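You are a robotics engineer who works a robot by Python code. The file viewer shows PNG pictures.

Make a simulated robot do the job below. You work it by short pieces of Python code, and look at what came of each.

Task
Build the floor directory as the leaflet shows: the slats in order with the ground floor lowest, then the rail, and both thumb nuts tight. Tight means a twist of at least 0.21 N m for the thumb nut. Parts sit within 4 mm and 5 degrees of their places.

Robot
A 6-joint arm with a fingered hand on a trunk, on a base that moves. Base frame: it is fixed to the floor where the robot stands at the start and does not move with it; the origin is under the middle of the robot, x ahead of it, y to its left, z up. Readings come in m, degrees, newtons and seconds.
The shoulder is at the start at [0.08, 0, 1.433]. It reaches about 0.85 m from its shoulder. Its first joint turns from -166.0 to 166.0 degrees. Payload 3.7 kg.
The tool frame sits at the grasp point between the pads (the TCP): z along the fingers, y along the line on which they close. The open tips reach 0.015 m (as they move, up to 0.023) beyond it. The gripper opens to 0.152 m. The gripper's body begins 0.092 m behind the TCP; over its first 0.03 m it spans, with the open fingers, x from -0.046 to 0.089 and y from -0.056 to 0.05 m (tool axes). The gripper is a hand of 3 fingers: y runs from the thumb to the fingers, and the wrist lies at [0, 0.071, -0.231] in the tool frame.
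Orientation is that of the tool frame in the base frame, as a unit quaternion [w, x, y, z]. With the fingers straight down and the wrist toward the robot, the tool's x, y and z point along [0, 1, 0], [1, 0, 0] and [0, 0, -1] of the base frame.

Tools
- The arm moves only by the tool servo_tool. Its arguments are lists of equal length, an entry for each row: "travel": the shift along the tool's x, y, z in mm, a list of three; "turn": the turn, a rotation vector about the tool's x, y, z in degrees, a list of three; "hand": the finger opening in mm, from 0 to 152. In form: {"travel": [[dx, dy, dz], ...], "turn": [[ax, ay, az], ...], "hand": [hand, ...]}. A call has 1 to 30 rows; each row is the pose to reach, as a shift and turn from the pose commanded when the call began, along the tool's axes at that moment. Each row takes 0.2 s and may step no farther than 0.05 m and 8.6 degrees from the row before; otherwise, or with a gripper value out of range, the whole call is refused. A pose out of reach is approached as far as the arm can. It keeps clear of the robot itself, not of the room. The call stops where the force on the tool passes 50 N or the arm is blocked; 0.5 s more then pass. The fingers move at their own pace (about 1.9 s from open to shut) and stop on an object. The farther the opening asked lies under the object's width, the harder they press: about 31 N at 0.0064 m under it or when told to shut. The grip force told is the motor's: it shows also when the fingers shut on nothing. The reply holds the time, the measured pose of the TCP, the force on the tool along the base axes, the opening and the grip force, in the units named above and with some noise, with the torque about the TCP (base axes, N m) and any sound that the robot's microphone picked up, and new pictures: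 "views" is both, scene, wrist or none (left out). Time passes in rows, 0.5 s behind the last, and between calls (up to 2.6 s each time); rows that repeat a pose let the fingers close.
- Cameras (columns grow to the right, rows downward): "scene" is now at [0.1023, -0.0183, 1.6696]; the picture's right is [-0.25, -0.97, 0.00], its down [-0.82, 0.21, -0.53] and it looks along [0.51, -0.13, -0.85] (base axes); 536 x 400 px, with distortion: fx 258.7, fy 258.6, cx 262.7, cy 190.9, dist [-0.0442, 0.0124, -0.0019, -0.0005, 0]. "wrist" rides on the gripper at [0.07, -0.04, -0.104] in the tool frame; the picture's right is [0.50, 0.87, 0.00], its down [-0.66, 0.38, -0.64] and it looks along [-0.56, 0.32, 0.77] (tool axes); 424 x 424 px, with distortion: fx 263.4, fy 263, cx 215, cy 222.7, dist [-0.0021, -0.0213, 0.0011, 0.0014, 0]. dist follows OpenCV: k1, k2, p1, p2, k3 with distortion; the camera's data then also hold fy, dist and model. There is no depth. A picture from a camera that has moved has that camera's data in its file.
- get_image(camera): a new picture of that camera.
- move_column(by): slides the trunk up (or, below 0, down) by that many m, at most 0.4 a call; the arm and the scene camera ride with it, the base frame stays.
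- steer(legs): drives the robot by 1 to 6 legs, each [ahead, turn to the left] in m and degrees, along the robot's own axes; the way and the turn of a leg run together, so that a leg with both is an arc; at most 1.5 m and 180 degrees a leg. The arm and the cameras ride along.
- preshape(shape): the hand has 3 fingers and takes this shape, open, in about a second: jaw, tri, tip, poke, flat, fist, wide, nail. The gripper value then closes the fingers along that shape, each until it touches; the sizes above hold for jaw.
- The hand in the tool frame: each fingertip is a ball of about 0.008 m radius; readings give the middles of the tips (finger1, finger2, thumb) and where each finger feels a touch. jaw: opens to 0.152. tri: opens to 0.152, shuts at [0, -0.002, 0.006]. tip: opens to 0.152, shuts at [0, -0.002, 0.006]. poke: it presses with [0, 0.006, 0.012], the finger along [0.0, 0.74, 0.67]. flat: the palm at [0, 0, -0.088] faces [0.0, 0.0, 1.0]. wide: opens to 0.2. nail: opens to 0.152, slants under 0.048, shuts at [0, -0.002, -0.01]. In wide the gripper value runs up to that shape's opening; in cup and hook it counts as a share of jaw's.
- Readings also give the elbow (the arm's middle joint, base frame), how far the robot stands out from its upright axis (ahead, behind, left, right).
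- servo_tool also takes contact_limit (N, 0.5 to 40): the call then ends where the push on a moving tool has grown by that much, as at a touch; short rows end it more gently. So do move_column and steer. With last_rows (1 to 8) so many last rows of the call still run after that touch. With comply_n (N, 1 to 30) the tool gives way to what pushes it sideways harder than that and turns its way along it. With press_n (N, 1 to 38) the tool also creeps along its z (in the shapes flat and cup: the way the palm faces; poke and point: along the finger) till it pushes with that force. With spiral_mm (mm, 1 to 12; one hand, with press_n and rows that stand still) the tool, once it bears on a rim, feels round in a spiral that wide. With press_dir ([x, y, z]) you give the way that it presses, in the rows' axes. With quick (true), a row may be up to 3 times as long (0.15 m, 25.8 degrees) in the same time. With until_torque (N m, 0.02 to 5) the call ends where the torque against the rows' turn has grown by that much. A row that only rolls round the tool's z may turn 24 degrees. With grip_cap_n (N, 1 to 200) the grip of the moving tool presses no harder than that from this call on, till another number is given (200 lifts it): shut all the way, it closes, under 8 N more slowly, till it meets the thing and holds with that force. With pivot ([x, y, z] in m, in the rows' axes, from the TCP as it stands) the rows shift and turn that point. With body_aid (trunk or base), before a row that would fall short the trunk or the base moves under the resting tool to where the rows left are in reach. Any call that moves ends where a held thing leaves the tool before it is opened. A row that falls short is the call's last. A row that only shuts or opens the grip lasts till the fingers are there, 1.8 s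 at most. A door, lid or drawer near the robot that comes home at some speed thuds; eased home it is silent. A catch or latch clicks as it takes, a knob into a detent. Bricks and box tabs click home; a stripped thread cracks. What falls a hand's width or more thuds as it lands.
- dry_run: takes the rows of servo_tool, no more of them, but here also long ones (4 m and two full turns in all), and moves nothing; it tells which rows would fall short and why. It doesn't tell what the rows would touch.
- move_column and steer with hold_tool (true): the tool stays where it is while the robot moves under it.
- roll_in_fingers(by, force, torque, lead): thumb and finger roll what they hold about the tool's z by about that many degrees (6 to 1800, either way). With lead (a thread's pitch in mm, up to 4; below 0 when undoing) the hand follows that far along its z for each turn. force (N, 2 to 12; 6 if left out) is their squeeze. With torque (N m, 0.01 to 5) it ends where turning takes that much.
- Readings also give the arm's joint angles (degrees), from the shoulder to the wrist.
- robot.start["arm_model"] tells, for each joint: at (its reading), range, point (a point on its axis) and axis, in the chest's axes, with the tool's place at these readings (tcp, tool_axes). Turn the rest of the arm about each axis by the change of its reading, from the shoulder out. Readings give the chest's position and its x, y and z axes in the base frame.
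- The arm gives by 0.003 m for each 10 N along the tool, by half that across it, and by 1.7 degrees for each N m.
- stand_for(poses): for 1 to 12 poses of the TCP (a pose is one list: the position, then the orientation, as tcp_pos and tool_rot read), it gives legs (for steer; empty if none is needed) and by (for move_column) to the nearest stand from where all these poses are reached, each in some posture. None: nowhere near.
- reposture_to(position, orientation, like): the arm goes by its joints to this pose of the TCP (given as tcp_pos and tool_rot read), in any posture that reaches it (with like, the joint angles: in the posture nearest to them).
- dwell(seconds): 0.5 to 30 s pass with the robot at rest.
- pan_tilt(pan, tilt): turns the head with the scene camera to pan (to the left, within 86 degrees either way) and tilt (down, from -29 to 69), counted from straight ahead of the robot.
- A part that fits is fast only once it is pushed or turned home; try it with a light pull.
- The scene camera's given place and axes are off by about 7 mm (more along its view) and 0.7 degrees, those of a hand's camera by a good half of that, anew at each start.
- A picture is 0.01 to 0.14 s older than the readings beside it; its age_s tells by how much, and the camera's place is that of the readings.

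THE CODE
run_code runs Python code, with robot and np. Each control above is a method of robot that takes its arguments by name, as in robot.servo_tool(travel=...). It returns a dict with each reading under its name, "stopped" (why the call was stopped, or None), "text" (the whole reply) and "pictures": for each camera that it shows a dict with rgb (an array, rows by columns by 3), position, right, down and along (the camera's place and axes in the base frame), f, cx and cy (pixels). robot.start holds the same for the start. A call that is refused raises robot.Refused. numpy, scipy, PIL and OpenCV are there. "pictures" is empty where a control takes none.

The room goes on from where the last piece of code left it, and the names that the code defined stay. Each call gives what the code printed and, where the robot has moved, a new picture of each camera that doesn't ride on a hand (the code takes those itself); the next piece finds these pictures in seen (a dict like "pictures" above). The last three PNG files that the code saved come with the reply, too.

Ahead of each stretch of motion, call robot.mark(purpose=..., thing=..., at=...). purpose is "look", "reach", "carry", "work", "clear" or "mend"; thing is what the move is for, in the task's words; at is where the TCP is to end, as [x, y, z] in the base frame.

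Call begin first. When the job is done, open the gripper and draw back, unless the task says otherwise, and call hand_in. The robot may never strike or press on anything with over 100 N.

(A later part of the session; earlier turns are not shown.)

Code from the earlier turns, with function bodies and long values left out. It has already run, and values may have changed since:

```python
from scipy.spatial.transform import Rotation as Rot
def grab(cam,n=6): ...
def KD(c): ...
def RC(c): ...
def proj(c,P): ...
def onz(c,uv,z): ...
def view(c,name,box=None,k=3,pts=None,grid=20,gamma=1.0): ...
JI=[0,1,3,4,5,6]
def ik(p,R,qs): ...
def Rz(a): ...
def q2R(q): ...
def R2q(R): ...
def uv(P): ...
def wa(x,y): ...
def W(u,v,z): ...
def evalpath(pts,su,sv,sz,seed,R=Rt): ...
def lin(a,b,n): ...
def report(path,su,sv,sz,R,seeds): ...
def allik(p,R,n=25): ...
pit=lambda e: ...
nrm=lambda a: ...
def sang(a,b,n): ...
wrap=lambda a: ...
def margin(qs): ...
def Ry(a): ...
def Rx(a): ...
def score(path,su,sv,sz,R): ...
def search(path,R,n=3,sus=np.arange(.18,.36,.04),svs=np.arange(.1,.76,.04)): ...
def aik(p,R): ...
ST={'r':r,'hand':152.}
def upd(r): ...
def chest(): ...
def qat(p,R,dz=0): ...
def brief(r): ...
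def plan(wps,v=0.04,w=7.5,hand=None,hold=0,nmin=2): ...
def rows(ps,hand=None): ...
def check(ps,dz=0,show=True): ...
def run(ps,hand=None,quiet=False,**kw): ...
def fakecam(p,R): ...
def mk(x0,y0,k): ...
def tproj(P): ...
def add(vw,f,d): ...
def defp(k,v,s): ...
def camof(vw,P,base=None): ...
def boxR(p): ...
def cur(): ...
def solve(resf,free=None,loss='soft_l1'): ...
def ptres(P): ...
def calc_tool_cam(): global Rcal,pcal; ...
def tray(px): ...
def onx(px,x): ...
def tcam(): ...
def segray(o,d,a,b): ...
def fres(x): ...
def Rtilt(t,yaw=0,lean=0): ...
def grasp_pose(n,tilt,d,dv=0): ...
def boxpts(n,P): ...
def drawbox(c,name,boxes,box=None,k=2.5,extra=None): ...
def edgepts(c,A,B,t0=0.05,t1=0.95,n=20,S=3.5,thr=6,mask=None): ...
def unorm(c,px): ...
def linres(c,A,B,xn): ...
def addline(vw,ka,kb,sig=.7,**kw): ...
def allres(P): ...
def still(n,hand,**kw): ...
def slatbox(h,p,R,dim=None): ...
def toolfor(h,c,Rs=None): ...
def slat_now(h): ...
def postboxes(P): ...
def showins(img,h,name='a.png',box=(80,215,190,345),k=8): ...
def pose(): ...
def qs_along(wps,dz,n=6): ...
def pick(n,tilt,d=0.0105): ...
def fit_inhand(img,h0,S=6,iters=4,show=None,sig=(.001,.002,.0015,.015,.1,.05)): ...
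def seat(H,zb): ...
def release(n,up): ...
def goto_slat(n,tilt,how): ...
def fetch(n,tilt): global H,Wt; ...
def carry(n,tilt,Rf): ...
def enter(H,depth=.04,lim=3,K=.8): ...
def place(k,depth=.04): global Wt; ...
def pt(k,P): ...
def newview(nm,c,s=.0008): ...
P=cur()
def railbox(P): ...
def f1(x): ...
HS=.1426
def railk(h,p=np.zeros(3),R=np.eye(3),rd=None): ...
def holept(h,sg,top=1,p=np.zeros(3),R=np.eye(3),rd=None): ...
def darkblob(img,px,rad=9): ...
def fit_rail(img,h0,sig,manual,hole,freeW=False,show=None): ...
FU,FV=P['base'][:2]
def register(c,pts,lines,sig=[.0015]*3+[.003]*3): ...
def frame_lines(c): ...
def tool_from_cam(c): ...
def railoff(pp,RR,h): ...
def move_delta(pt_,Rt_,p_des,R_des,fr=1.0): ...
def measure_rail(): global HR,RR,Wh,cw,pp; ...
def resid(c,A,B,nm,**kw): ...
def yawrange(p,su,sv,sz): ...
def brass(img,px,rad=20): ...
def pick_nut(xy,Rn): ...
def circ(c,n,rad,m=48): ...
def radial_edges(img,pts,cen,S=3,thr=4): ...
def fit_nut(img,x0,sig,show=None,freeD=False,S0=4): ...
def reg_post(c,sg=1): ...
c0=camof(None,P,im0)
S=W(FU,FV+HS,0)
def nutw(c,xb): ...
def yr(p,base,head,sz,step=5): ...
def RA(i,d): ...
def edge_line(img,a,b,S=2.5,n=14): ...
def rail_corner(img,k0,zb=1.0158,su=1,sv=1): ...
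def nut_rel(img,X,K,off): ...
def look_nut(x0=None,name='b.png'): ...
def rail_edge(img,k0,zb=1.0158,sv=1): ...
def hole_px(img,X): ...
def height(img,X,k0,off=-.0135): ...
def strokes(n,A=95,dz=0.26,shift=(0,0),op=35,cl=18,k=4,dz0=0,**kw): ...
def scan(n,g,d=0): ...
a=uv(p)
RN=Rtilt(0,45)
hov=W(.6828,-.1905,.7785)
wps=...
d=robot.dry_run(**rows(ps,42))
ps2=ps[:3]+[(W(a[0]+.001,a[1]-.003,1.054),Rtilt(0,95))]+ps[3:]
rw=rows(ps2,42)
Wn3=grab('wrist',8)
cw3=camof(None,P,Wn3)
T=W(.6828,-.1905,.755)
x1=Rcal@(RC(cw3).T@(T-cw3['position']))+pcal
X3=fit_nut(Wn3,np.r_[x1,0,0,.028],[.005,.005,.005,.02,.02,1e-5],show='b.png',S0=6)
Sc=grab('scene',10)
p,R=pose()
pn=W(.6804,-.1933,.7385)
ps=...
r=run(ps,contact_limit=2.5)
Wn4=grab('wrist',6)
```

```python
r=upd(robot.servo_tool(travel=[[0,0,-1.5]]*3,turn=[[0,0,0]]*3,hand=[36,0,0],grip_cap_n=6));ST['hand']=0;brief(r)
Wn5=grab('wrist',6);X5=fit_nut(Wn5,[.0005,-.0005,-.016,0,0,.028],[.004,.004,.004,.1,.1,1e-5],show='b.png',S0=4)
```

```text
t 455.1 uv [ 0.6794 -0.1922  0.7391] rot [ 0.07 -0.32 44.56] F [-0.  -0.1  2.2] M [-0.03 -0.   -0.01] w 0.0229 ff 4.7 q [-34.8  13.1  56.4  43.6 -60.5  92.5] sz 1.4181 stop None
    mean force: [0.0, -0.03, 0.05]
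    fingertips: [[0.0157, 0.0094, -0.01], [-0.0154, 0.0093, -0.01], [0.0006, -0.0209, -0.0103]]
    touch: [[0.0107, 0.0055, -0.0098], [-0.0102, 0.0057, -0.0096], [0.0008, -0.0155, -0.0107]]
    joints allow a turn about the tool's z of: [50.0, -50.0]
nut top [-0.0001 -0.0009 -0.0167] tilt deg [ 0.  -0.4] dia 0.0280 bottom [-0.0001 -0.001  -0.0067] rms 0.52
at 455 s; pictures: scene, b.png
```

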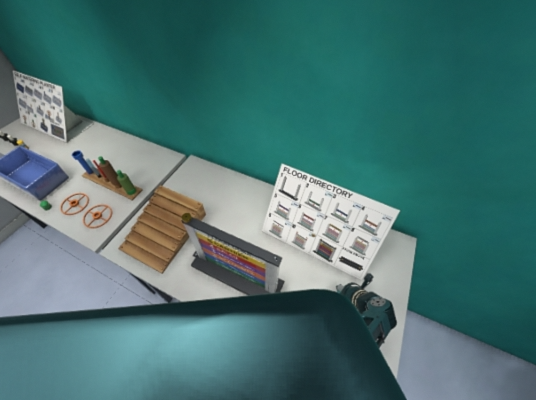

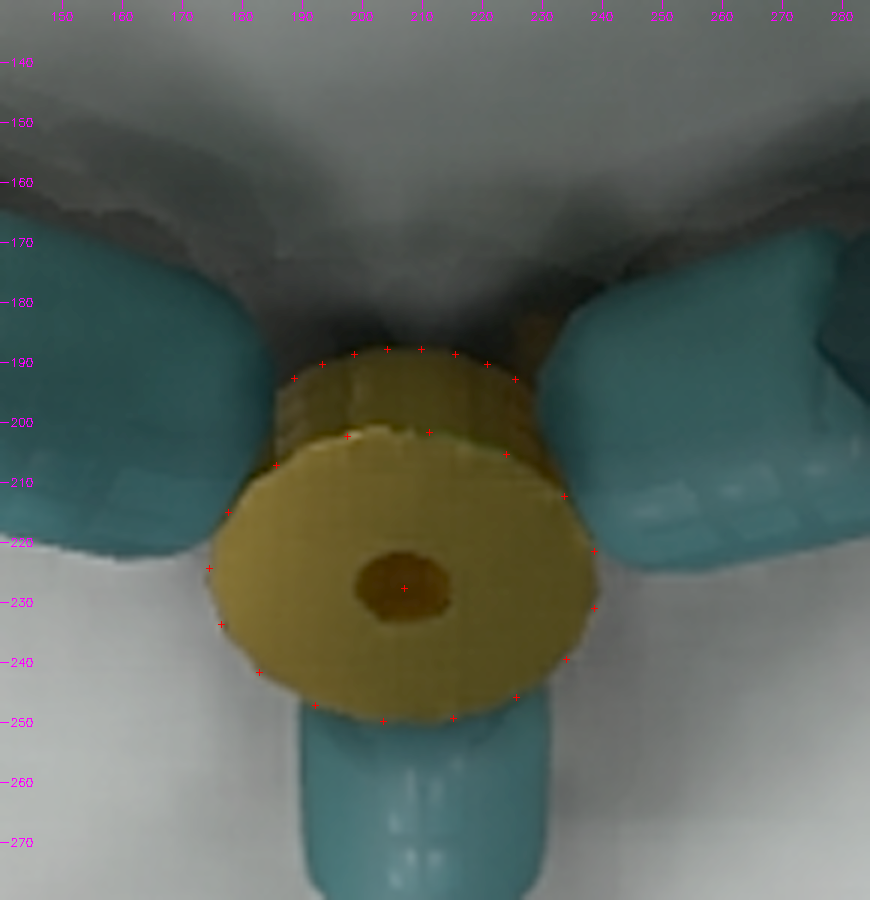

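```python
hovR=W(.6225,.0585,1.058)
robot.mark(purpose='carry',thing='second thumb nut onto the right stud',at=hovR.round(4).tolist())
r=upd(robot.move_column(by=0.058));brief(r)
RR_=Rtilt(0,102)
wps=[(W(.678,-.185,.86),Rtilt(0,46)),(W(.665,-.13,1.0),Rtilt(0,56)),(W(.645,-.05,1.064),Rtilt(0,72)),(W(.628,.03,1.068),Rtilt(0,94)),(hovR,RR_)]
ps=plan(wps,v=.035);print(check(ps))
for y in (40,72,102,105): print(y,qat(W(.622,.058,1.025),Rtilt(0,y))[JI].round(0))
d=robot.dry_run(**rows(ps));print(d['text'])
```

```text
t 456.3 uv [ 0.6778 -0.1909  0.7951] rot [-0.03 -0.26 44.56] F [ 0.1  0.3 -0.1] M [-0.02  0.    0.03] w 0.0232 ff 4.1 q [-34.7  13.   56.4  43.6 -60.6  92.4] sz 1.4754 stop None
    fingertips: [[0.017, 0.0104, -0.0101], [-0.0154, 0.0093, -0.01], [0.0006, -0.0209, -0.0103]]
    touch: [[0.0113, 0.0063, -0.0105], [-0.0099, 0.0057, -0.0104], [0.0002, -0.0149, -0.0103]]
n 15 margin [ 89.4  72.4  25.  118.2  -1.8  42.8] maxstep 10.2 end [ -74.6   13.3  115.7   45.7 -116.4  120. ]
False
40 [-83.   2. 123.  10. -86. 167.]
72 [-77.   5. 119.  31. -96. 138.]
102 [ -75.   11.  112.   44. -112.  115.]
105 [ -74.   11.  111.   44. -113.  113.]
would fall short: row 13, 14, 15 (row 13: joint 5 at its end (1 is at the shoulder); short by 0.025 m and 7.0 degrees; no clear posture reaches the last pose from here; it does with the base 0.1 m ahead and 0.0 to the left; it does with the tool turned by [15.0, -3.0, 0.0] degrees about the base axes; with body_aid the robot looks for a place from which the rows are in reach)
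fingertips at the last pose, as now bent (base frame): [[0.602, -0.222, 1.069], [0.57, -0.213, 1.069], [0.592, -0.188, 1.069]]
at 456 s; pictures: scene
```

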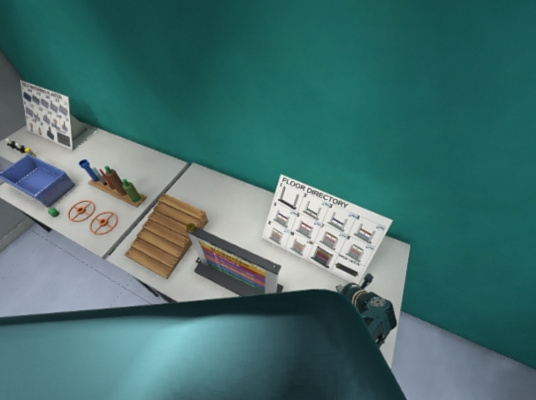

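```python
RR_=Rtilt(0,90)
wps=[(W(.678,-.185,.86),Rtilt(0,46)),(W(.665,-.13,1.0),Rtilt(0,54)),(W(.645,-.05,1.062),Rtilt(0,66)),(W(.628,.03,1.064),Rtilt(0,83)),(hovR,RR_)]
ps=plan(wps,v=.035);ok=check(ps)
d=robot.dry_run(**rows(ps));print(d['text'])
if ok and 'every row' in d['text']:
    r=run(ps)
    imA=grab('wrist',8);XA=fit_nut(imA,X5,[.003,.003,.003,.1,.1,1e-5])
    cA=camof(None,P,imA);pts=proj(cA,np.array([W(FU,FV-HS,z) for z in (1.026,1.036)]))
    view(imA,'a.png',(110,90,320,300),4,gamma=.7);view(imA,'b.png',(175,135,245,205),12,gamma=.6,grid=5,pts=pts)
```

```text
n 14 margin [ 89.   72.2  23.6 122.1   4.2  38.8] maxstep 10.4 end [ -75.    11.2  118.8   41.1 -110.5  128.4]
every row is in reach
fingertips at the last pose, as now bent (base frame): [[0.599, -0.224, 1.069], [0.57, -0.21, 1.069], [0.597, -0.189, 1.069]]
t 459.6 uv [0.6206 0.0594 1.0574] rot [ 0.03  0.28 90.06] F [ 0.  -0.1 -0.2] M [-0.01 -0.    0.  ] w 0.0227 ff 6.4 q [ -75.2   11.   119.    41.2 -110.7  128.4] sz 1.4754 stop None
    fingertips: [[0.0161, 0.0085, -0.0099], [-0.0154, 0.0093, -0.01], [0.0006, -0.0209, -0.0103]]
    touch: [[0.0116, 0.0061, -0.0098], [-0.01, 0.0052, -0.0106], [0.0003, -0.0157, -0.01]]
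    joints allow a turn about the tool's z of: [50.0, -10.0]
nut top [-0.0002 -0.0009 -0.0161] tilt deg [-0.9  0.7] dia 0.0280 bottom [-0.0004 -0.0008 -0.0061] rms 0.57
at 460 s; pictures: scene, a.png, b.png
```

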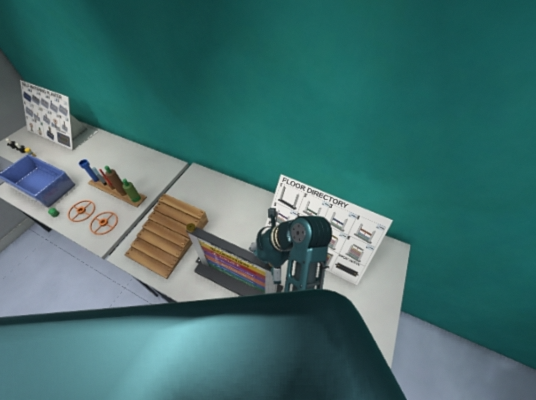

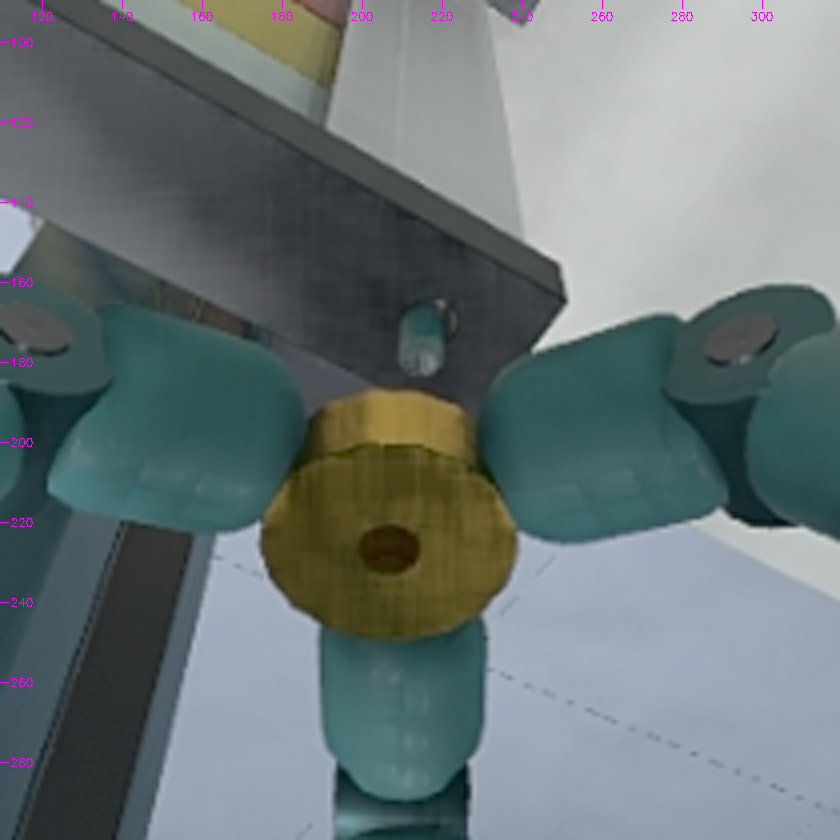

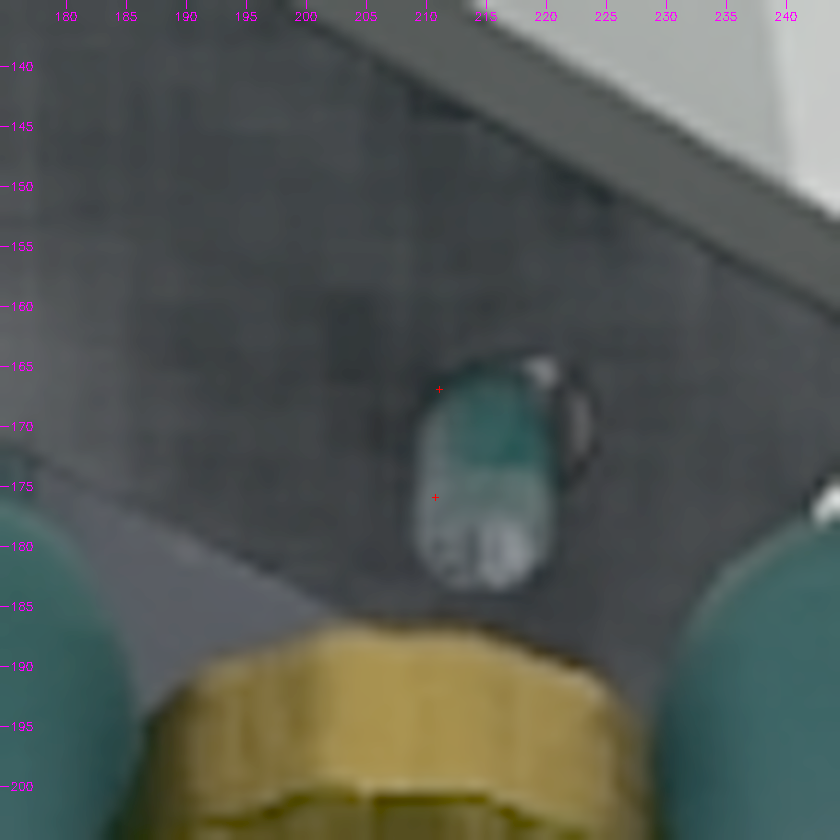

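```python
SR=W(FU,FV-HS,0)
nbA=nutw(cA,XA[:3]+nrm([XA[3],XA[4],1.])*.0155);print('collar bottom',(uv(nbA-SR)*1000).round(1))
for z in (1.024,1.026,1.028):
    print(z,'base',(uv(onz(cA,(215.0,169.9),z)-SR)*1000).round(1),'corner',(uv(onz(cA,(251.2,164),z)-SR)*1000).round(1))
for z in (1.034,1.036,1.038,1.040): print(z,'tip',(uv(onz(cA,(214.8,180.3),z)-SR)*1000).round(1))
# rail width as a scale check, here and at the left stud
for img,c_,e in ((imA,cA,(((200,136.5),(240,158.5)),((178,173),(202,185)))),):
    E1=edge_line(img,*e[0],S=2);E2=edge_line(img,*e[1],S=2)
    for z in (1.024,1.026,1.028): print(z,np.median([uv(onz(c_,x,z)-SR)[0] for x in E1])*1000,np.median([uv(onz(c_,x,z)-SR)[0] for x in E2])*1000)
for z in (1.024,1.026,1.028): print('left',z,(uv(onz(c0,(201,148.3),z)-S)*1000).round(1),(uv(onz(c0,(181.3,182.5),z)-S)*1000).round(1),(uv(onz(c0,(212.6,177.5),z)-S)*1000).round(1))
```

```text
collar bottom [  -3.3   -0.7 1059.1]
1.024 base [  -1.5   -3.4 1024. ] corner [  12.4  -19.3 1024. ]
1.026 base [  -0.5   -2.9 1026. ] corner [  13.2  -18.5 1026. ]
1.028 base [   0.5   -2.3 1028. ] corner [  13.9  -17.7 1028. ]
1.034 tip [  -2.3   -3.9 1034. ]
1.036 tip [  -1.2   -3.2 1036. ]
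1.038 tip [  -0.2   -2.6 1038. ]
1.04 tip [   0.9   -2.  1040. ]
1.024 12.217015879639405 -14.441396092505125
1.026 12.98045796263838 -13.287765587560601
1.028 13.743900045637316 -12.13413508261598
left 1.024 [  10.6   12.2 1024. ] [ -14.4   12.  1024. ] [  -2.    -2.4 1024. ]
left 1.026 [  11.5   12.6 1026. ] [ -13.2   12.4 1026. ] [  -1.    -1.8 1026. ]
left 1.028 [  12.3   13.  1028. ] [ -12.    12.8 1028. ] [   0.1   -1.2 1028. ]
at 460 s; pictures: none, as the robot has not moved
```

```python
robot.mark(purpose='carry',thing='second thumb nut onto the right stud',at=W(.6228,.0568,1.029).round(4).tolist())
pA_,_=pose();sh=np.array([.0021,-.0025])
ps=[(pA_+W(*(sh*f),-z),RR_) for f,z in ((.5,.004),(.9,.010),(1,.016),(1,.019))]
r=run(ps)
imB=grab('wrist',8);XB=fit_nut(imB,XA,[.003,.003,.003,.1,.1,1e-5]);cB=camof(None,P,imB)
print('moved',uv(pose()[0]-pA_)*1000,'collar bottom',(uv(nutw(cB,XB[:3]+nrm([XB[3],XB[4],1.])*.0155)-SR)*1000).round(1))
def rail_uv(img,c,z=1.0255):
    out=[]
    for a,b,k in ((W(.0130,.012,z),W(.0130,-.015,z),0),(W(.0115,-.0187,z),W(.004,-.0187,z),1)):
        E=edge_line(img,*proj(c,np.array([SR+a,SR+b])),S=2.5);out.append(np.median([uv(onz(c,x,z)-SR)[k] for x in E])*1000)
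    return np.round(out,2)
print(rail_uv(imA,cA),rail_uv(imB,cB))
view(imB,'a.png',(110,90,320,300),4,gamma=.7,pts=proj(cB,np.array([SR+W(.013,-.0187,1.0255),SR+W(.013,.012,1.0255)])))
```

```text
t 460.9 uv [0.6229 0.0556 1.0393] rot [ 0.01 -0.46 90.17] F [-0.3  0.2 -1.2] M [0.02 0.01 0.01] w 0.0227 ff 5.8 q [ -74.2    9.2  116.7   40.7 -107.6  124.8] sz 1.4754 stop None
    fingertips: [[0.0161, 0.0085, -0.0099], [-0.0154, 0.0093, -0.01], [0.0006, -0.0209, -0.0103]]
    touch: [[0.0115, 0.0057, -0.0099], [-0.0099, 0.0063, -0.01], [0.0004, -0.015, -0.0099]]
    joints allow a turn about the tool's z of: [50.0, -10.0]
nut top [-0.0003 -0.0007 -0.0161] tilt deg [-1.   0.1] dia 0.0280 bottom [-0.0004 -0.0007 -0.0061] rms 0.54
moved [  2.7462  -4.0771 -19.881 ] collar bottom [  -0.6   -4.8 1039.2]
[ 12.83 -19.23] [ 13.   -18.03]
at 461 s; pictures: scene, a.png
```

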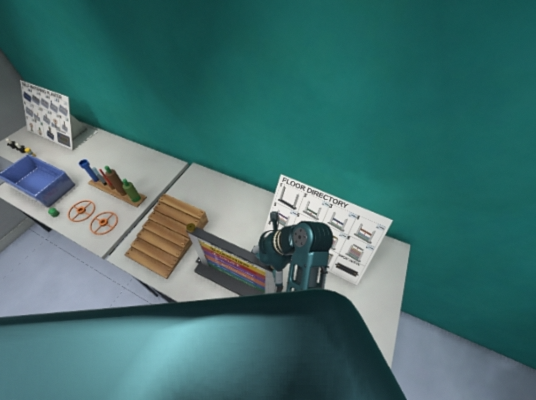

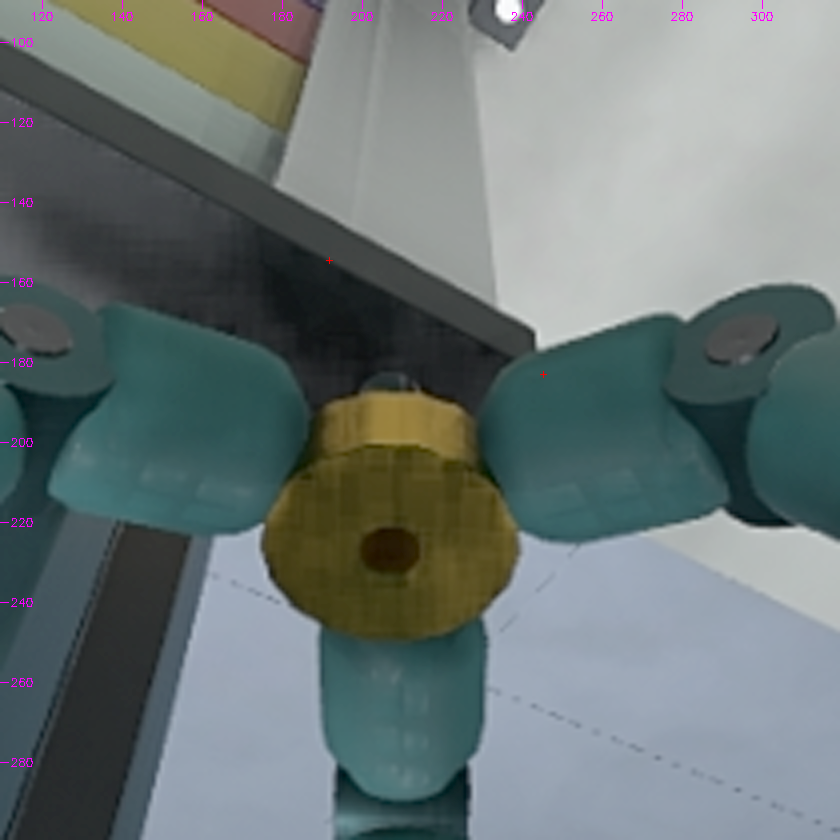

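```python
view(imB,'a.png',(190,155,255,200),13,gamma=.55,grid=5)
view(imA,'b.png',(195,140,260,190),13,gamma=.55,grid=5)
for img,c_,k in ((imA,cA,(249.3,155.3)),(imB,cB,(243.2,171.8))): print((uv(onz(c_,k,1.0155)-SR)*1000).round(1))
print(proj(cB,np.array([SR+W(-.0008,-.0031,1.0255),SR+W(-.0008+.0026,-.0031+.0015,1.0255)])))
```

```text
[  13.3  -18.3 1015.5]
[  13.7  -17.8 1015.5]
[[205.4555 189.683 ]
 [205.3769 184.7307]]
at 461 s; pictures: a.png, b.png
```

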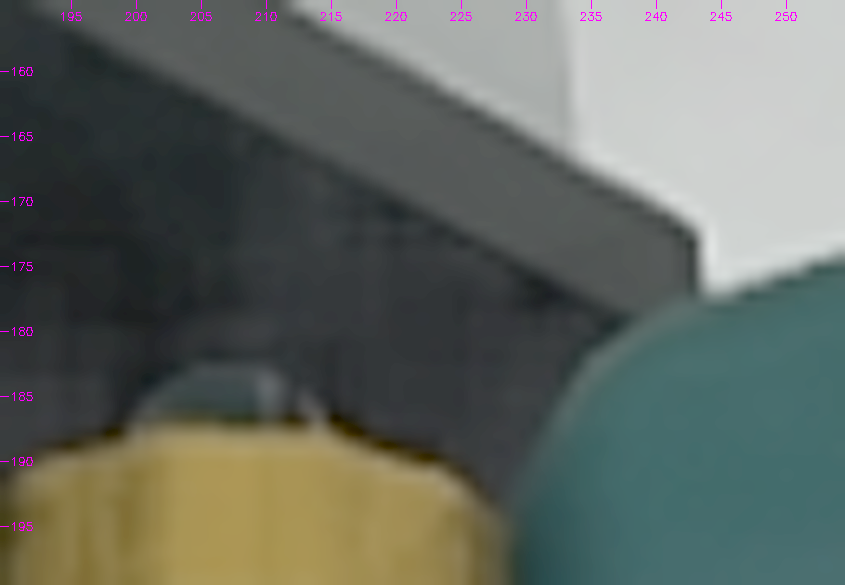

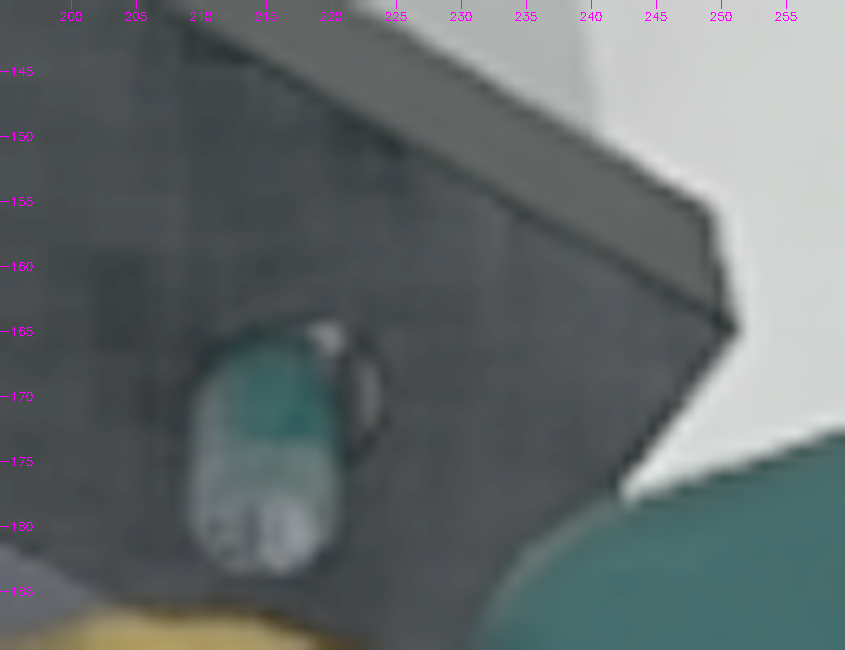

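```python
pB_,_=pose();sh=np.array([-.0002,.0019])
ps=[(pB_+W(*sh,-z),RR_) for z in (.0003,.0015,.003,.0045,.006,.0075,.009,.0105,.012,.0135)]
r=run(ps,contact_limit=2.5)
imC=grab('wrist',8);XC=fit_nut(imC,XB,[.003,.003,.003,.1,.1,1e-5]);cC=camof(None,P,imC)
print('moved',uv(pose()[0]-pB_)*1000,'nut top',(uv(nutw(cC,XC[:3])-SR)*1000).round(1))
view(imC,'a.png',(110,90,320,300),4,gamma=.7)
```

```text
t 463.6 uv [0.6226 0.0561 1.0282] rot [ 0.18  0.04 90.17] F [-1.2 -0.3  0. ] M [-0.01 -0.02 -0.02] w 0.0237 ff 5.0 q [ -74.6    8.8  114.6   40.  -105.8  123.7] sz 1.4759 stop stopped in row 10: the force on the tool changed by as much as was asked; the commanded pose now lies on the row's line, as far along as the tool got
    fingertips: [[0.0161, 0.0085, -0.0099], [-0.0169, 0.0097, -0.0102], [0.0006, -0.0209, -0.0103]]
    touch: [[0.0109, 0.0058, -0.0096], [-0.011, 0.0062, -0.0097], [0.001, -0.0151, -0.0101]]
    joints allow a turn about the tool's z of: [50.0, -10.0]
    stopped in row 10: the force on the tool changed by as much as was asked; the commanded pose now lies on the row's line, as far along as the tool got
nut top [-0.0009 -0.0003 -0.0166] tilt deg [-0.2 -0.3] dia 0.0280 bottom [-0.0009 -0.0004 -0.0066] rms 0.75
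moved [ -0.6231   2.0544 -10.85  ] nut top [  -1.6   -3.1 1044.3]
at 464 s; pictures: scene, a.png
```

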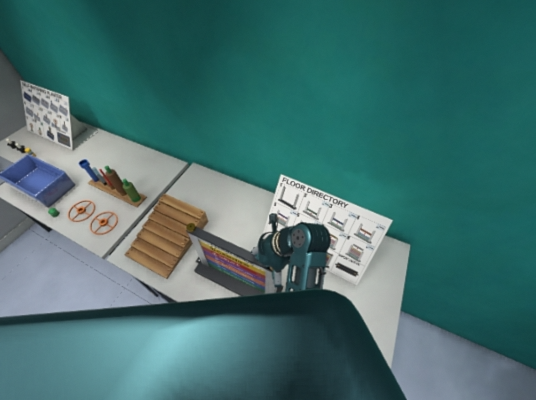

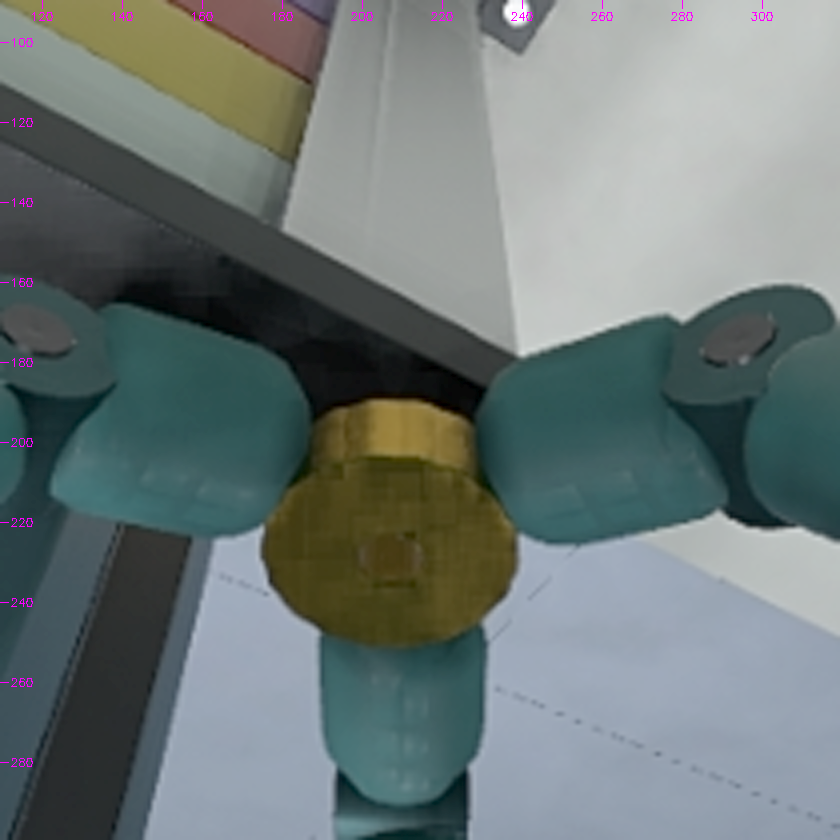

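```python
robot.mark(purpose='work',thing='screw down the right thumb nut',at=W(.6222,.0561,1.0255).round(4).tolist())
r=upd(robot.servo_tool(travel=[[-.2,0,.3],[-.3,0,.5],[-.3,0,.6]],turn=[[0,0,a] for a in (12,31,49)],hand=[0,0,0],grip_cap_n=8));brief(r)
imD,XD=look_nut([0,-.0005,-.0165,0,0,.028],'a.png')
def heightR(img,X):
    c=camof(None,P,img);zb=1.0158;K=np.array([FU+.0132,FV-HS-.0180,zb])
    for it in range(3):
        A=proj(c,np.array([W(K[0],K[1]+.006,zb),W(K[0],K[1]+.040,zb)]));e1=edge_line(img,*A,n=24)
        K[0]=np.median([uv(onz(c,e,zb))[0] for e in e1])
    h=proj(c,nutw(c,X[:3]))[0]
    a=uv(onz(c,h,1.03));b=uv(onz(c,h,1.05));f=(K[0]-.0143-a[0])/(b[0]-a[0]);return round((a+f*(b-a))[2]*1000,2),round(K[0],4)
print(heightR(imD,XD))
```

```text
t 464.7 uv [0.6216 0.0578 1.0274] rot [ 0.2  -0.13 40.55] F [-3.8  1.6 -1.8] M [-0.05 -0.04  0.04] w 0.0231 ff 8.0 q [-82.8   2.1 123.1  10.3 -86.3 166.9] sz 1.4765 stop None
    fingertips: [[0.0161, 0.0085, -0.0099], [-0.0159, 0.0096, -0.0109], [0.0006, -0.0209, -0.0103]]
    touch: [[0.0107, 0.0059, -0.0096], [-0.0109, 0.0053, -0.0104], [0.0015, -0.0144, -0.01]]
    joints allow a turn about the tool's z of: [0.0, -60.0]
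nut top [-0.0013 -0.     -0.0165] tilt deg [-0.2 -0.5] dia 0.0280 bottom [-0.0013 -0.0001 -0.0065] rms 0.54
tcp [0.6228 0.058  1.0284] nut top [0.6219 0.059  1.0449]
(np.float64(1045.46), np.float64(0.6367))
at 465 s; pictures: scene, a.png
```

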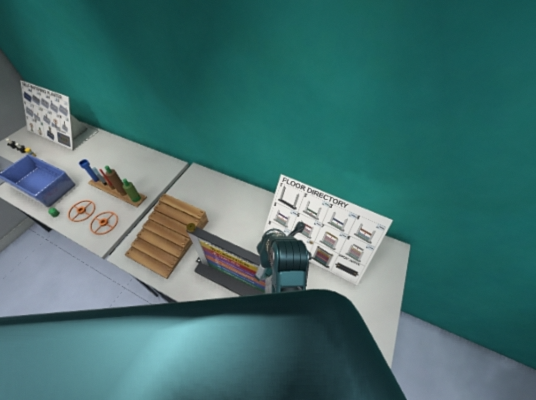

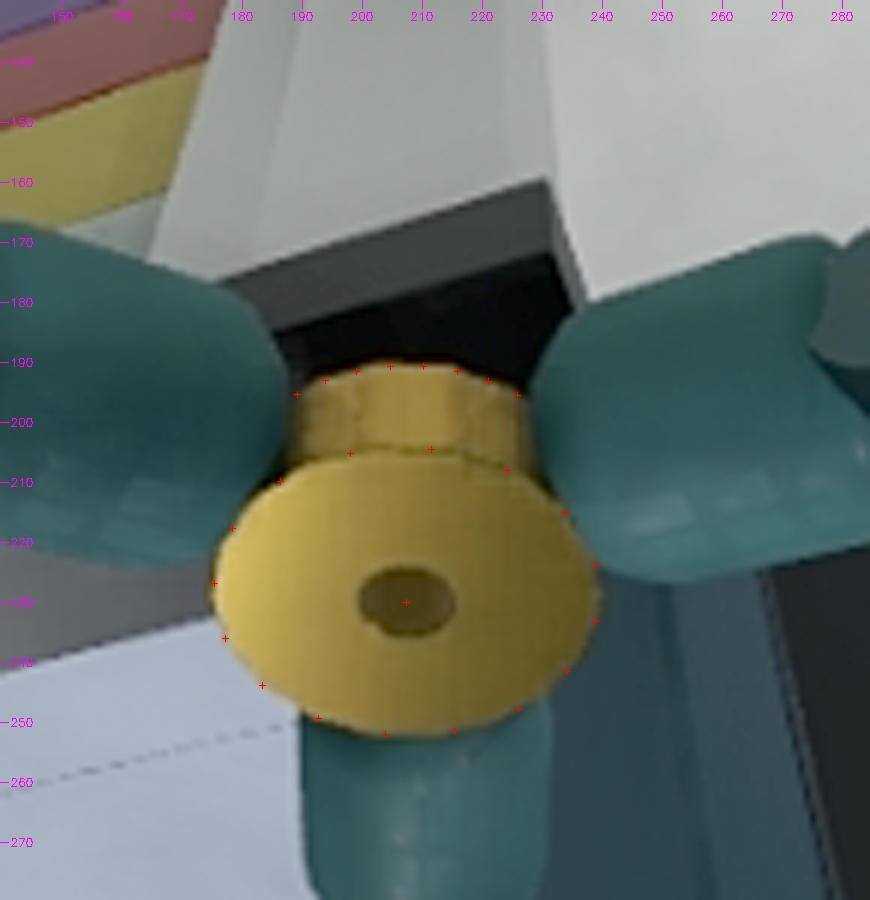

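```python
for i in range(3):
    r=strokes(3,A=62,k=3,dz=.13,shift=(-1.4,.5) if i==0 else (0,0))
    if r['stopped'] or r['moment'][2]>.10 or r['ft_force'][2]>3: break
imE,XE=look_nut([-.0005,-.0005,-.016,0,0,.028],'a.png');print(heightR(imE,XE))
```

```text
t 476.1 uv [0.6216 0.0584 1.0276] F [ 0.   1.9 -0.3] M [-0.04 -0.01  0.03] w 0.0248 ff 5.4 q [-83.    2.1 123.   10.2 -86.3 166.9] None []
t 486.8 uv [0.6226 0.0579 1.027 ] F [ 1.2  1.3 -0.3] M [0.   0.01 0.02] w 0.0246 ff 8.3 q [-82.9   2.  123.   10.3 -86.3 166.7] None []
t 497.3 uv [0.6223 0.0577 1.0266] F [1.8 1.9 0.4] M [-0.    0.01  0.04] w 0.0244 ff 7.9 q [-82.5   2.  122.9  10.9 -86.3 166.6] None []
nut top [-0.0011 -0.0002 -0.0169] tilt deg [ 0.3 -0.9] dia 0.0280 bottom [-0.001  -0.0003 -0.0069] rms 0.61
tcp [0.623  0.0567 1.0268] nut top [0.6225 0.0575 1.0437]
(np.float64(1044.09), np.float64(0.6372))
at 497 s; pictures: scene, a.png
```

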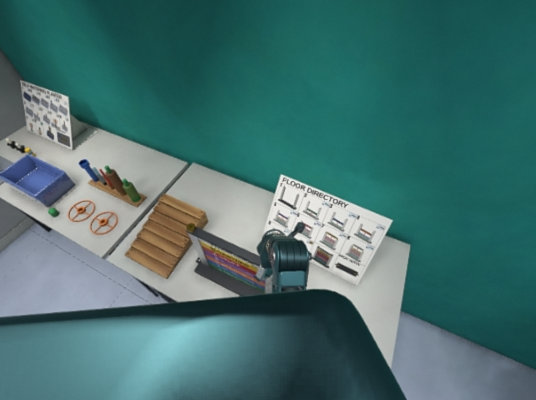

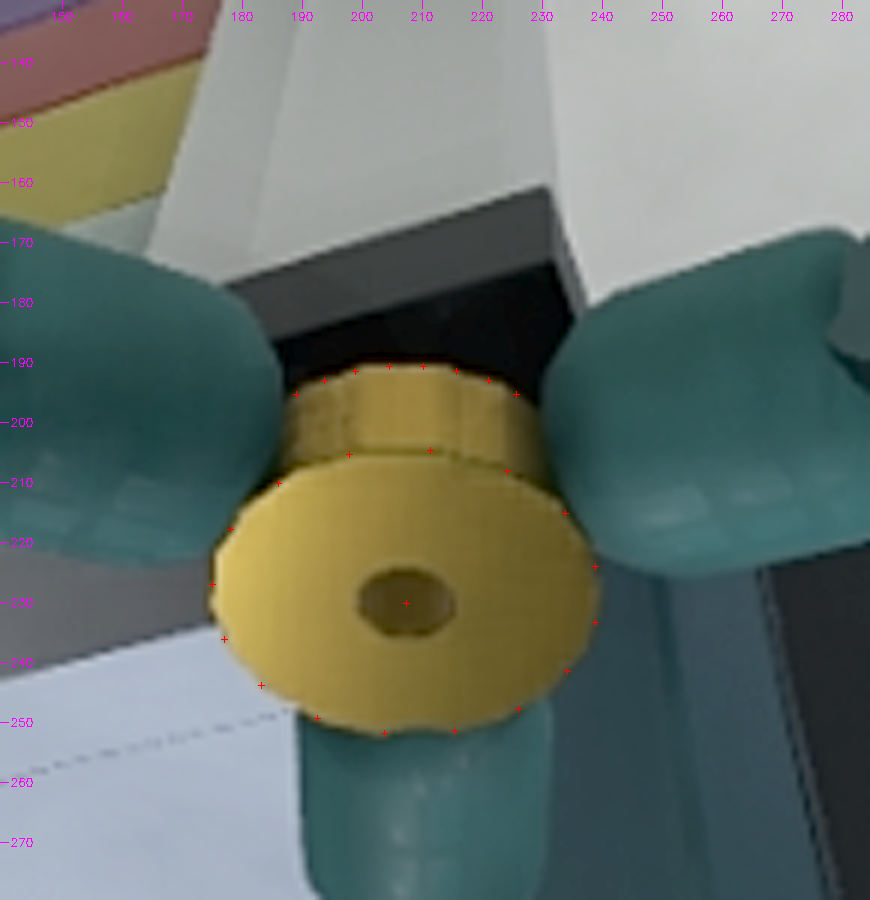

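```python
for i in range(4):
    r=strokes(3,A=62,k=3,dz=.11,shift=(.3,.5) if i==0 else (0,0))
    im_=grab('wrist',6);X_=fit_nut(im_,[-.0008,-.0003,-.016,0,0,.028],[.004,.004,.004,.02,.02,1e-5]);h_=heightR(im_,X_);print('   height',h_)
    if r['stopped'] or r['moment'][2]>.085 or r['ft_force'][2]>3 or h_[0]<1041.6: break
view(im_,'a.png',(140,130,285,280),6,gamma=.7,grid=10)
```

```text
t 508.3 uv [0.6219 0.058  1.0261] F [-0.4  1.9  0.6] M [0.   0.04 0.03] w 0.0243 ff 5.8 q [-82.8   2.  122.9  10.8 -86.3 166.4] None []
nut top [-0.0001 -0.0002 -0.0167] tilt deg [-0.  -0.7] dia 0.0280 bottom [-0.0001 -0.0003 -0.0067] rms 0.64
   height (np.float64(1043.9), np.float64(0.6355))
t 518.2 uv [0.6218 0.0574 1.0262] F [ 1.2  1.3 -0.2] M [0.03 0.03 0.03] w 0.0243 ff 5.2 q [-82.8   2.1 122.9  10.5 -86.5 166.6] None []
nut top [-0.0008 -0.0006 -0.0159] tilt deg [ 0.6 -0.9] dia 0.0280 bottom [-0.0007 -0.0008 -0.0059] rms 0.72
   height (np.float64(1043.51), np.float64(0.6355))
t 527.8 uv [0.6208 0.0579 1.0268] F [-1.5 -0.1  0.5] M [ 0.   -0.03  0.03] w 0.0237 ff 6.0 q [-82.7   2.  122.8  10.8 -86.2 166.5] None []
nut top [-0.0011 -0.0003 -0.0159] tilt deg [ 0.7 -0.4] dia 0.0280 bottom [-0.001  -0.0003 -0.0059] rms 0.57
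   height (np.float64(1042.7), np.float64(0.637))
t 537.7 uv [0.6206 0.0576 1.0265] F [-0.7 -0.1  0. ] M [-0.01  0.    0.05] w 0.0249 ff 5.2 q [-82.9   1.9 122.9  10.3 -86.2 166.6] None []
nut top [-0.0009 -0.0006 -0.0157] tilt deg [ 0.4 -1. ] dia 0.0280 bottom [-0.0008 -0.0008 -0.0057] rms 0.70
   height (np.float64(1042.51), np.float64(0.6376))
at 538 s; pictures: scene, a.png
```

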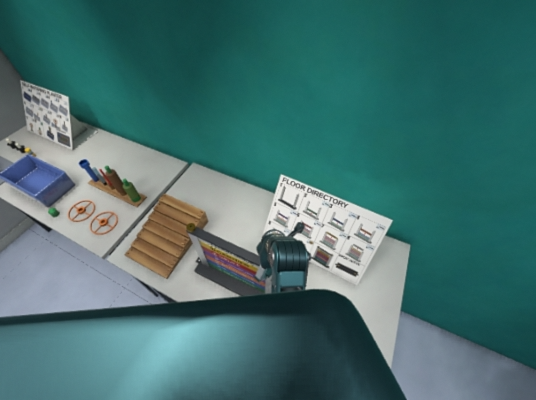

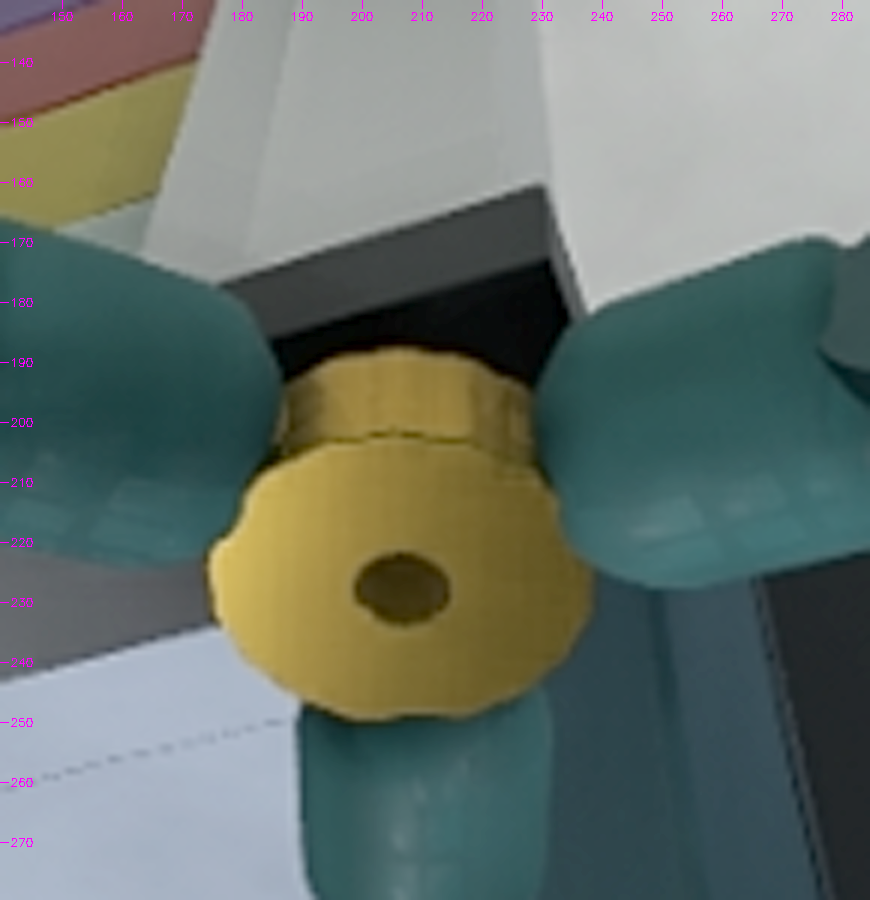

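```python
def yaw_now():
    R=pose()[1];return Rot.from_matrix(R@Rtilt(0,70).T).as_rotvec(degrees=True)[2]+70
def line(r): print('t',r['clock'],'uv',uv(np.array(r['tcp_pos'])),'F',uv(np.array(r['ft_force'])).round(1),'M',uv(np.array(r['moment'])).round(2),'w',r['gripper_width'],'ff',r['finger_force'],'yaw %.1f'%yaw_now(),r['stopped'],[l for l in r['text'].split('\n') if 'sound' in l or 'short' in l or 'heard' in l])
for i in range(10):
    r=upd(robot.servo_tool(travel=[[0,0,0]]*5,turn=[[0,0,a] for a in (0,-20,-42,-62,-62)],hand=[35,35,35,35,15],grip_cap_n=20))
    if r['stopped']: line(r);break
    r=upd(robot.servo_tool(travel=[[0,0,.025*j] for j in range(1,5)],turn=[[0,0,a] for a in (14,30,47,62)],hand=[15]*4,until_torque=.11));ST['hand']=15;line(r)
    if r['stopped'] or r['moment'][2]>.10: break
im_,X_=look_nut([-.0008,-.0003,-.016,0,0,.028],'a.png');print(heightR(im_,X_));print(r['text'].split('fingertips')[1].split('joint')[0])
```

```text
t 542.4 uv [0.6228 0.0586 1.0237] F [ 3.2  0.8 -0.7] M [0.02 0.03 0.03] w 0.0231 ff 20.6 yaw 40.7 None []
t 547.0 uv [0.6211 0.0592 1.0253] F [-0.7  2.3 -0.1] M [-0.06 -0.02  0.05] w 0.0231 ff 18.9 yaw 40.8 None []
t 551.4 uv [0.6215 0.0586 1.0246] F [-1.6  2.   0. ] M [ 0.   -0.03  0.06] w 0.0224 ff 17.0 yaw 40.6 None []
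t 555.6 uv [0.6229 0.0601 1.0251] F [1.3 2.2 1. ] M [-0.04 -0.03  0.01] w 0.0227 ff 19.7 yaw 40.6 None []
t 560.1 uv [0.6211 0.0602 1.0252] F [-1.1  3.1  0.8] M [-0.05 -0.03  0.03] w 0.0223 ff 19.8 yaw 40.6 None []
t 564.9 uv [0.622  0.0577 1.0236] F [-1.6  1.8 -0.6] M [-0.   -0.02  0.11] w 0.0242 ff 19.6 yaw 41.7 stopped in row 4: the torque grew by the amount asked; the commanded pose is now the measured one []
nut top [-0.     -0.0001 -0.0166] tilt deg [ 0.2 -0.7] dia 0.0280 bottom [-0.     -0.0002 -0.0066] rms 0.60
tcp [0.6228 0.059  1.025 ] nut top [0.6229 0.0591 1.0415]
(np.float64(1041.38), np.float64(0.6371))
: [[0.0162, 0.0099, -0.0114], [-0.0151, 0.0085, -0.0114], [-0.0003, -0.0198, -0.0122]]
touch: [[0.0124, 0.0054, -0.0103], [-0.0108, 0.0055, -0.0115], [-0.0005, -0.0146, -0.0121]]
at 565 s; pictures: scene, a.png
```

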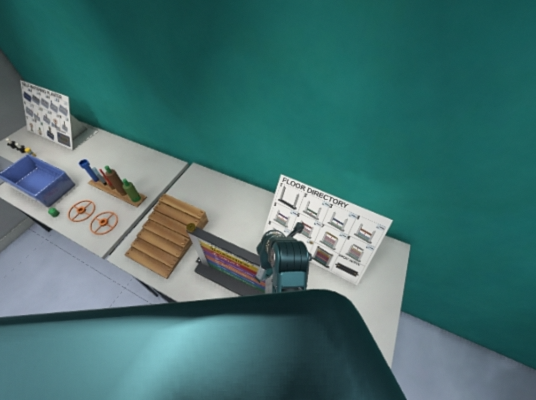

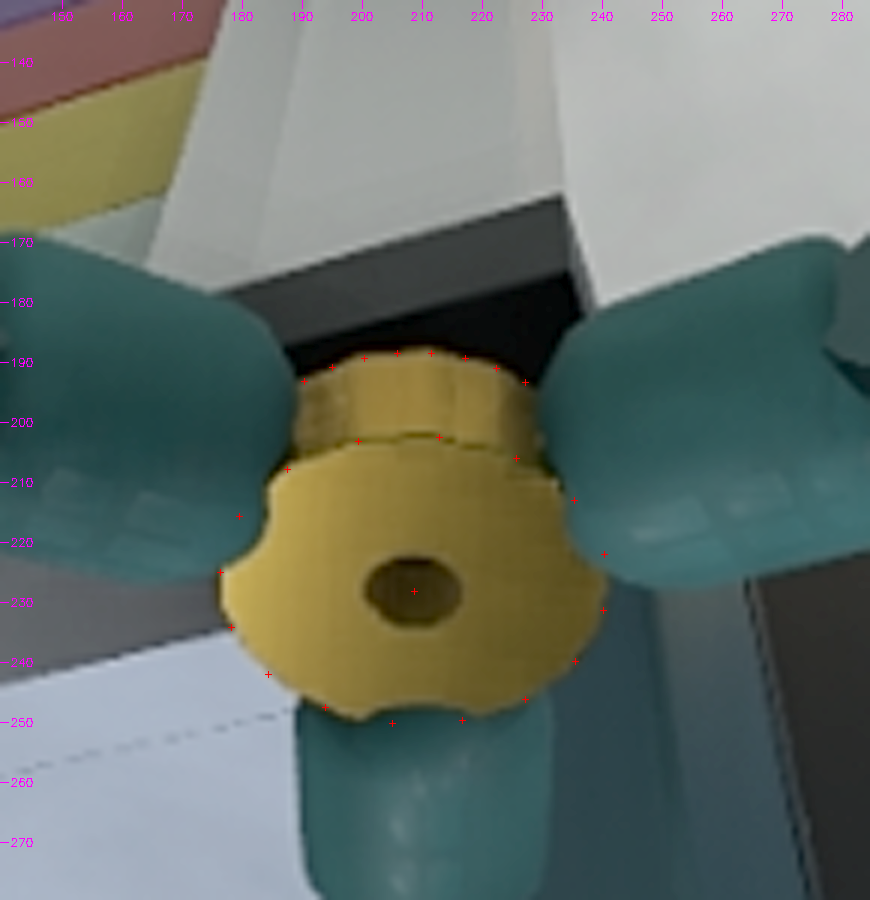

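```python
robot.mark(purpose='work',thing='tighten the right thumb nut',at=W(.6225,.0585,1.026).round(4).tolist())
r=upd(robot.servo_tool(travel=[[0,0,0]]+[[0,0,-z] for z in (.5,1,1.2,1.2,1.2)],turn=[[0,0,a] for a in (0,-19,-39,-58,-58,-58)],hand=[35,35,35,35,0,0],grip_cap_n=200));ST['hand']=0;line(r)
A=np.arange(1,20)*3.
r=upd(robot.servo_tool(travel=[[0,0,0]]*len(A),turn=[[0,0,float(a)] for a in A],hand=[0]*len(A),until_torque=0.28));line(r)
imF,XF=look_nut([-.0003,-.0003,-.016,0,0,.028],'a.png');print(r['text'])
```

```text
t 568.1 uv [0.6228 0.0578 1.024 ] F [0.4 0.1 1.1] M [0.01 0.05 0.01] w 0.023 ff 21.5 yaw 99.4 None []
t 574.9 uv [0.621  0.0589 1.0235] F [-1.8  0.4 -1.1] M [ 0.02 -0.04  0.26] w 0.0212 ff 31.3 yaw 43.3 stopped in row 19: the torque grew by the amount asked; the commanded pose is now the measured one []
nut top [ 0.0002 -0.0003 -0.0162] tilt deg [ 0.  -0.4] dia 0.0280 bottom [ 0.0002 -0.0004 -0.0062] rms 0.56
tcp [0.6213 0.0579 1.0249] nut top [0.6217 0.0579 1.0411]
clock: 574.9
tcp_pos: [0.5885, -0.2067, 1.0235]
tool_rot: [-0.001, 0.812, -0.583, 0.0]
ft_force: [-1.5, 1.1, -1.1]
moment: [0.0, -0.04, 0.26]
gripper_width: 0.0212
finger_force: 31.3
shape: nail
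fingertips: [[0.0155, 0.009, -0.0123], [-0.0147, 0.0082, -0.0117], [-0.0001, -0.0186, -0.011]]
touch: [[0.0128, 0.006, -0.0118], [-0.0095, 0.0041, -0.011], [0.0003, -0.015, -0.0119]]
joint angles: [-82.4, 1.8, 0.0, 122.6, 12.4, -86.0, 164.2]
elbow: [0.283, -0.2262, 1.1355]
joints allow a turn about the tool's z of: [0.0, -60.0]
trunk travel left (down, up): [-0.836, 0.004]
robot x, y, heading: [0.2312, -0.146, -83.0]
stands out: [0.268, 0.268, 0.425, 0.304]
chest position: [0.2298, -0.1459, 1.476]
chest axes: [[0.1197, -0.9928, -0.0001], [0.9928, 0.1197, 0.0002], [-0.0002, -0.0001, 1.0]]
head pan, tilt: [83.9, 51.9]
stopped in row 19: the torque grew by the amount asked; the commanded pose is now the measured one
at 575 s; pictures: scene, a.png
```

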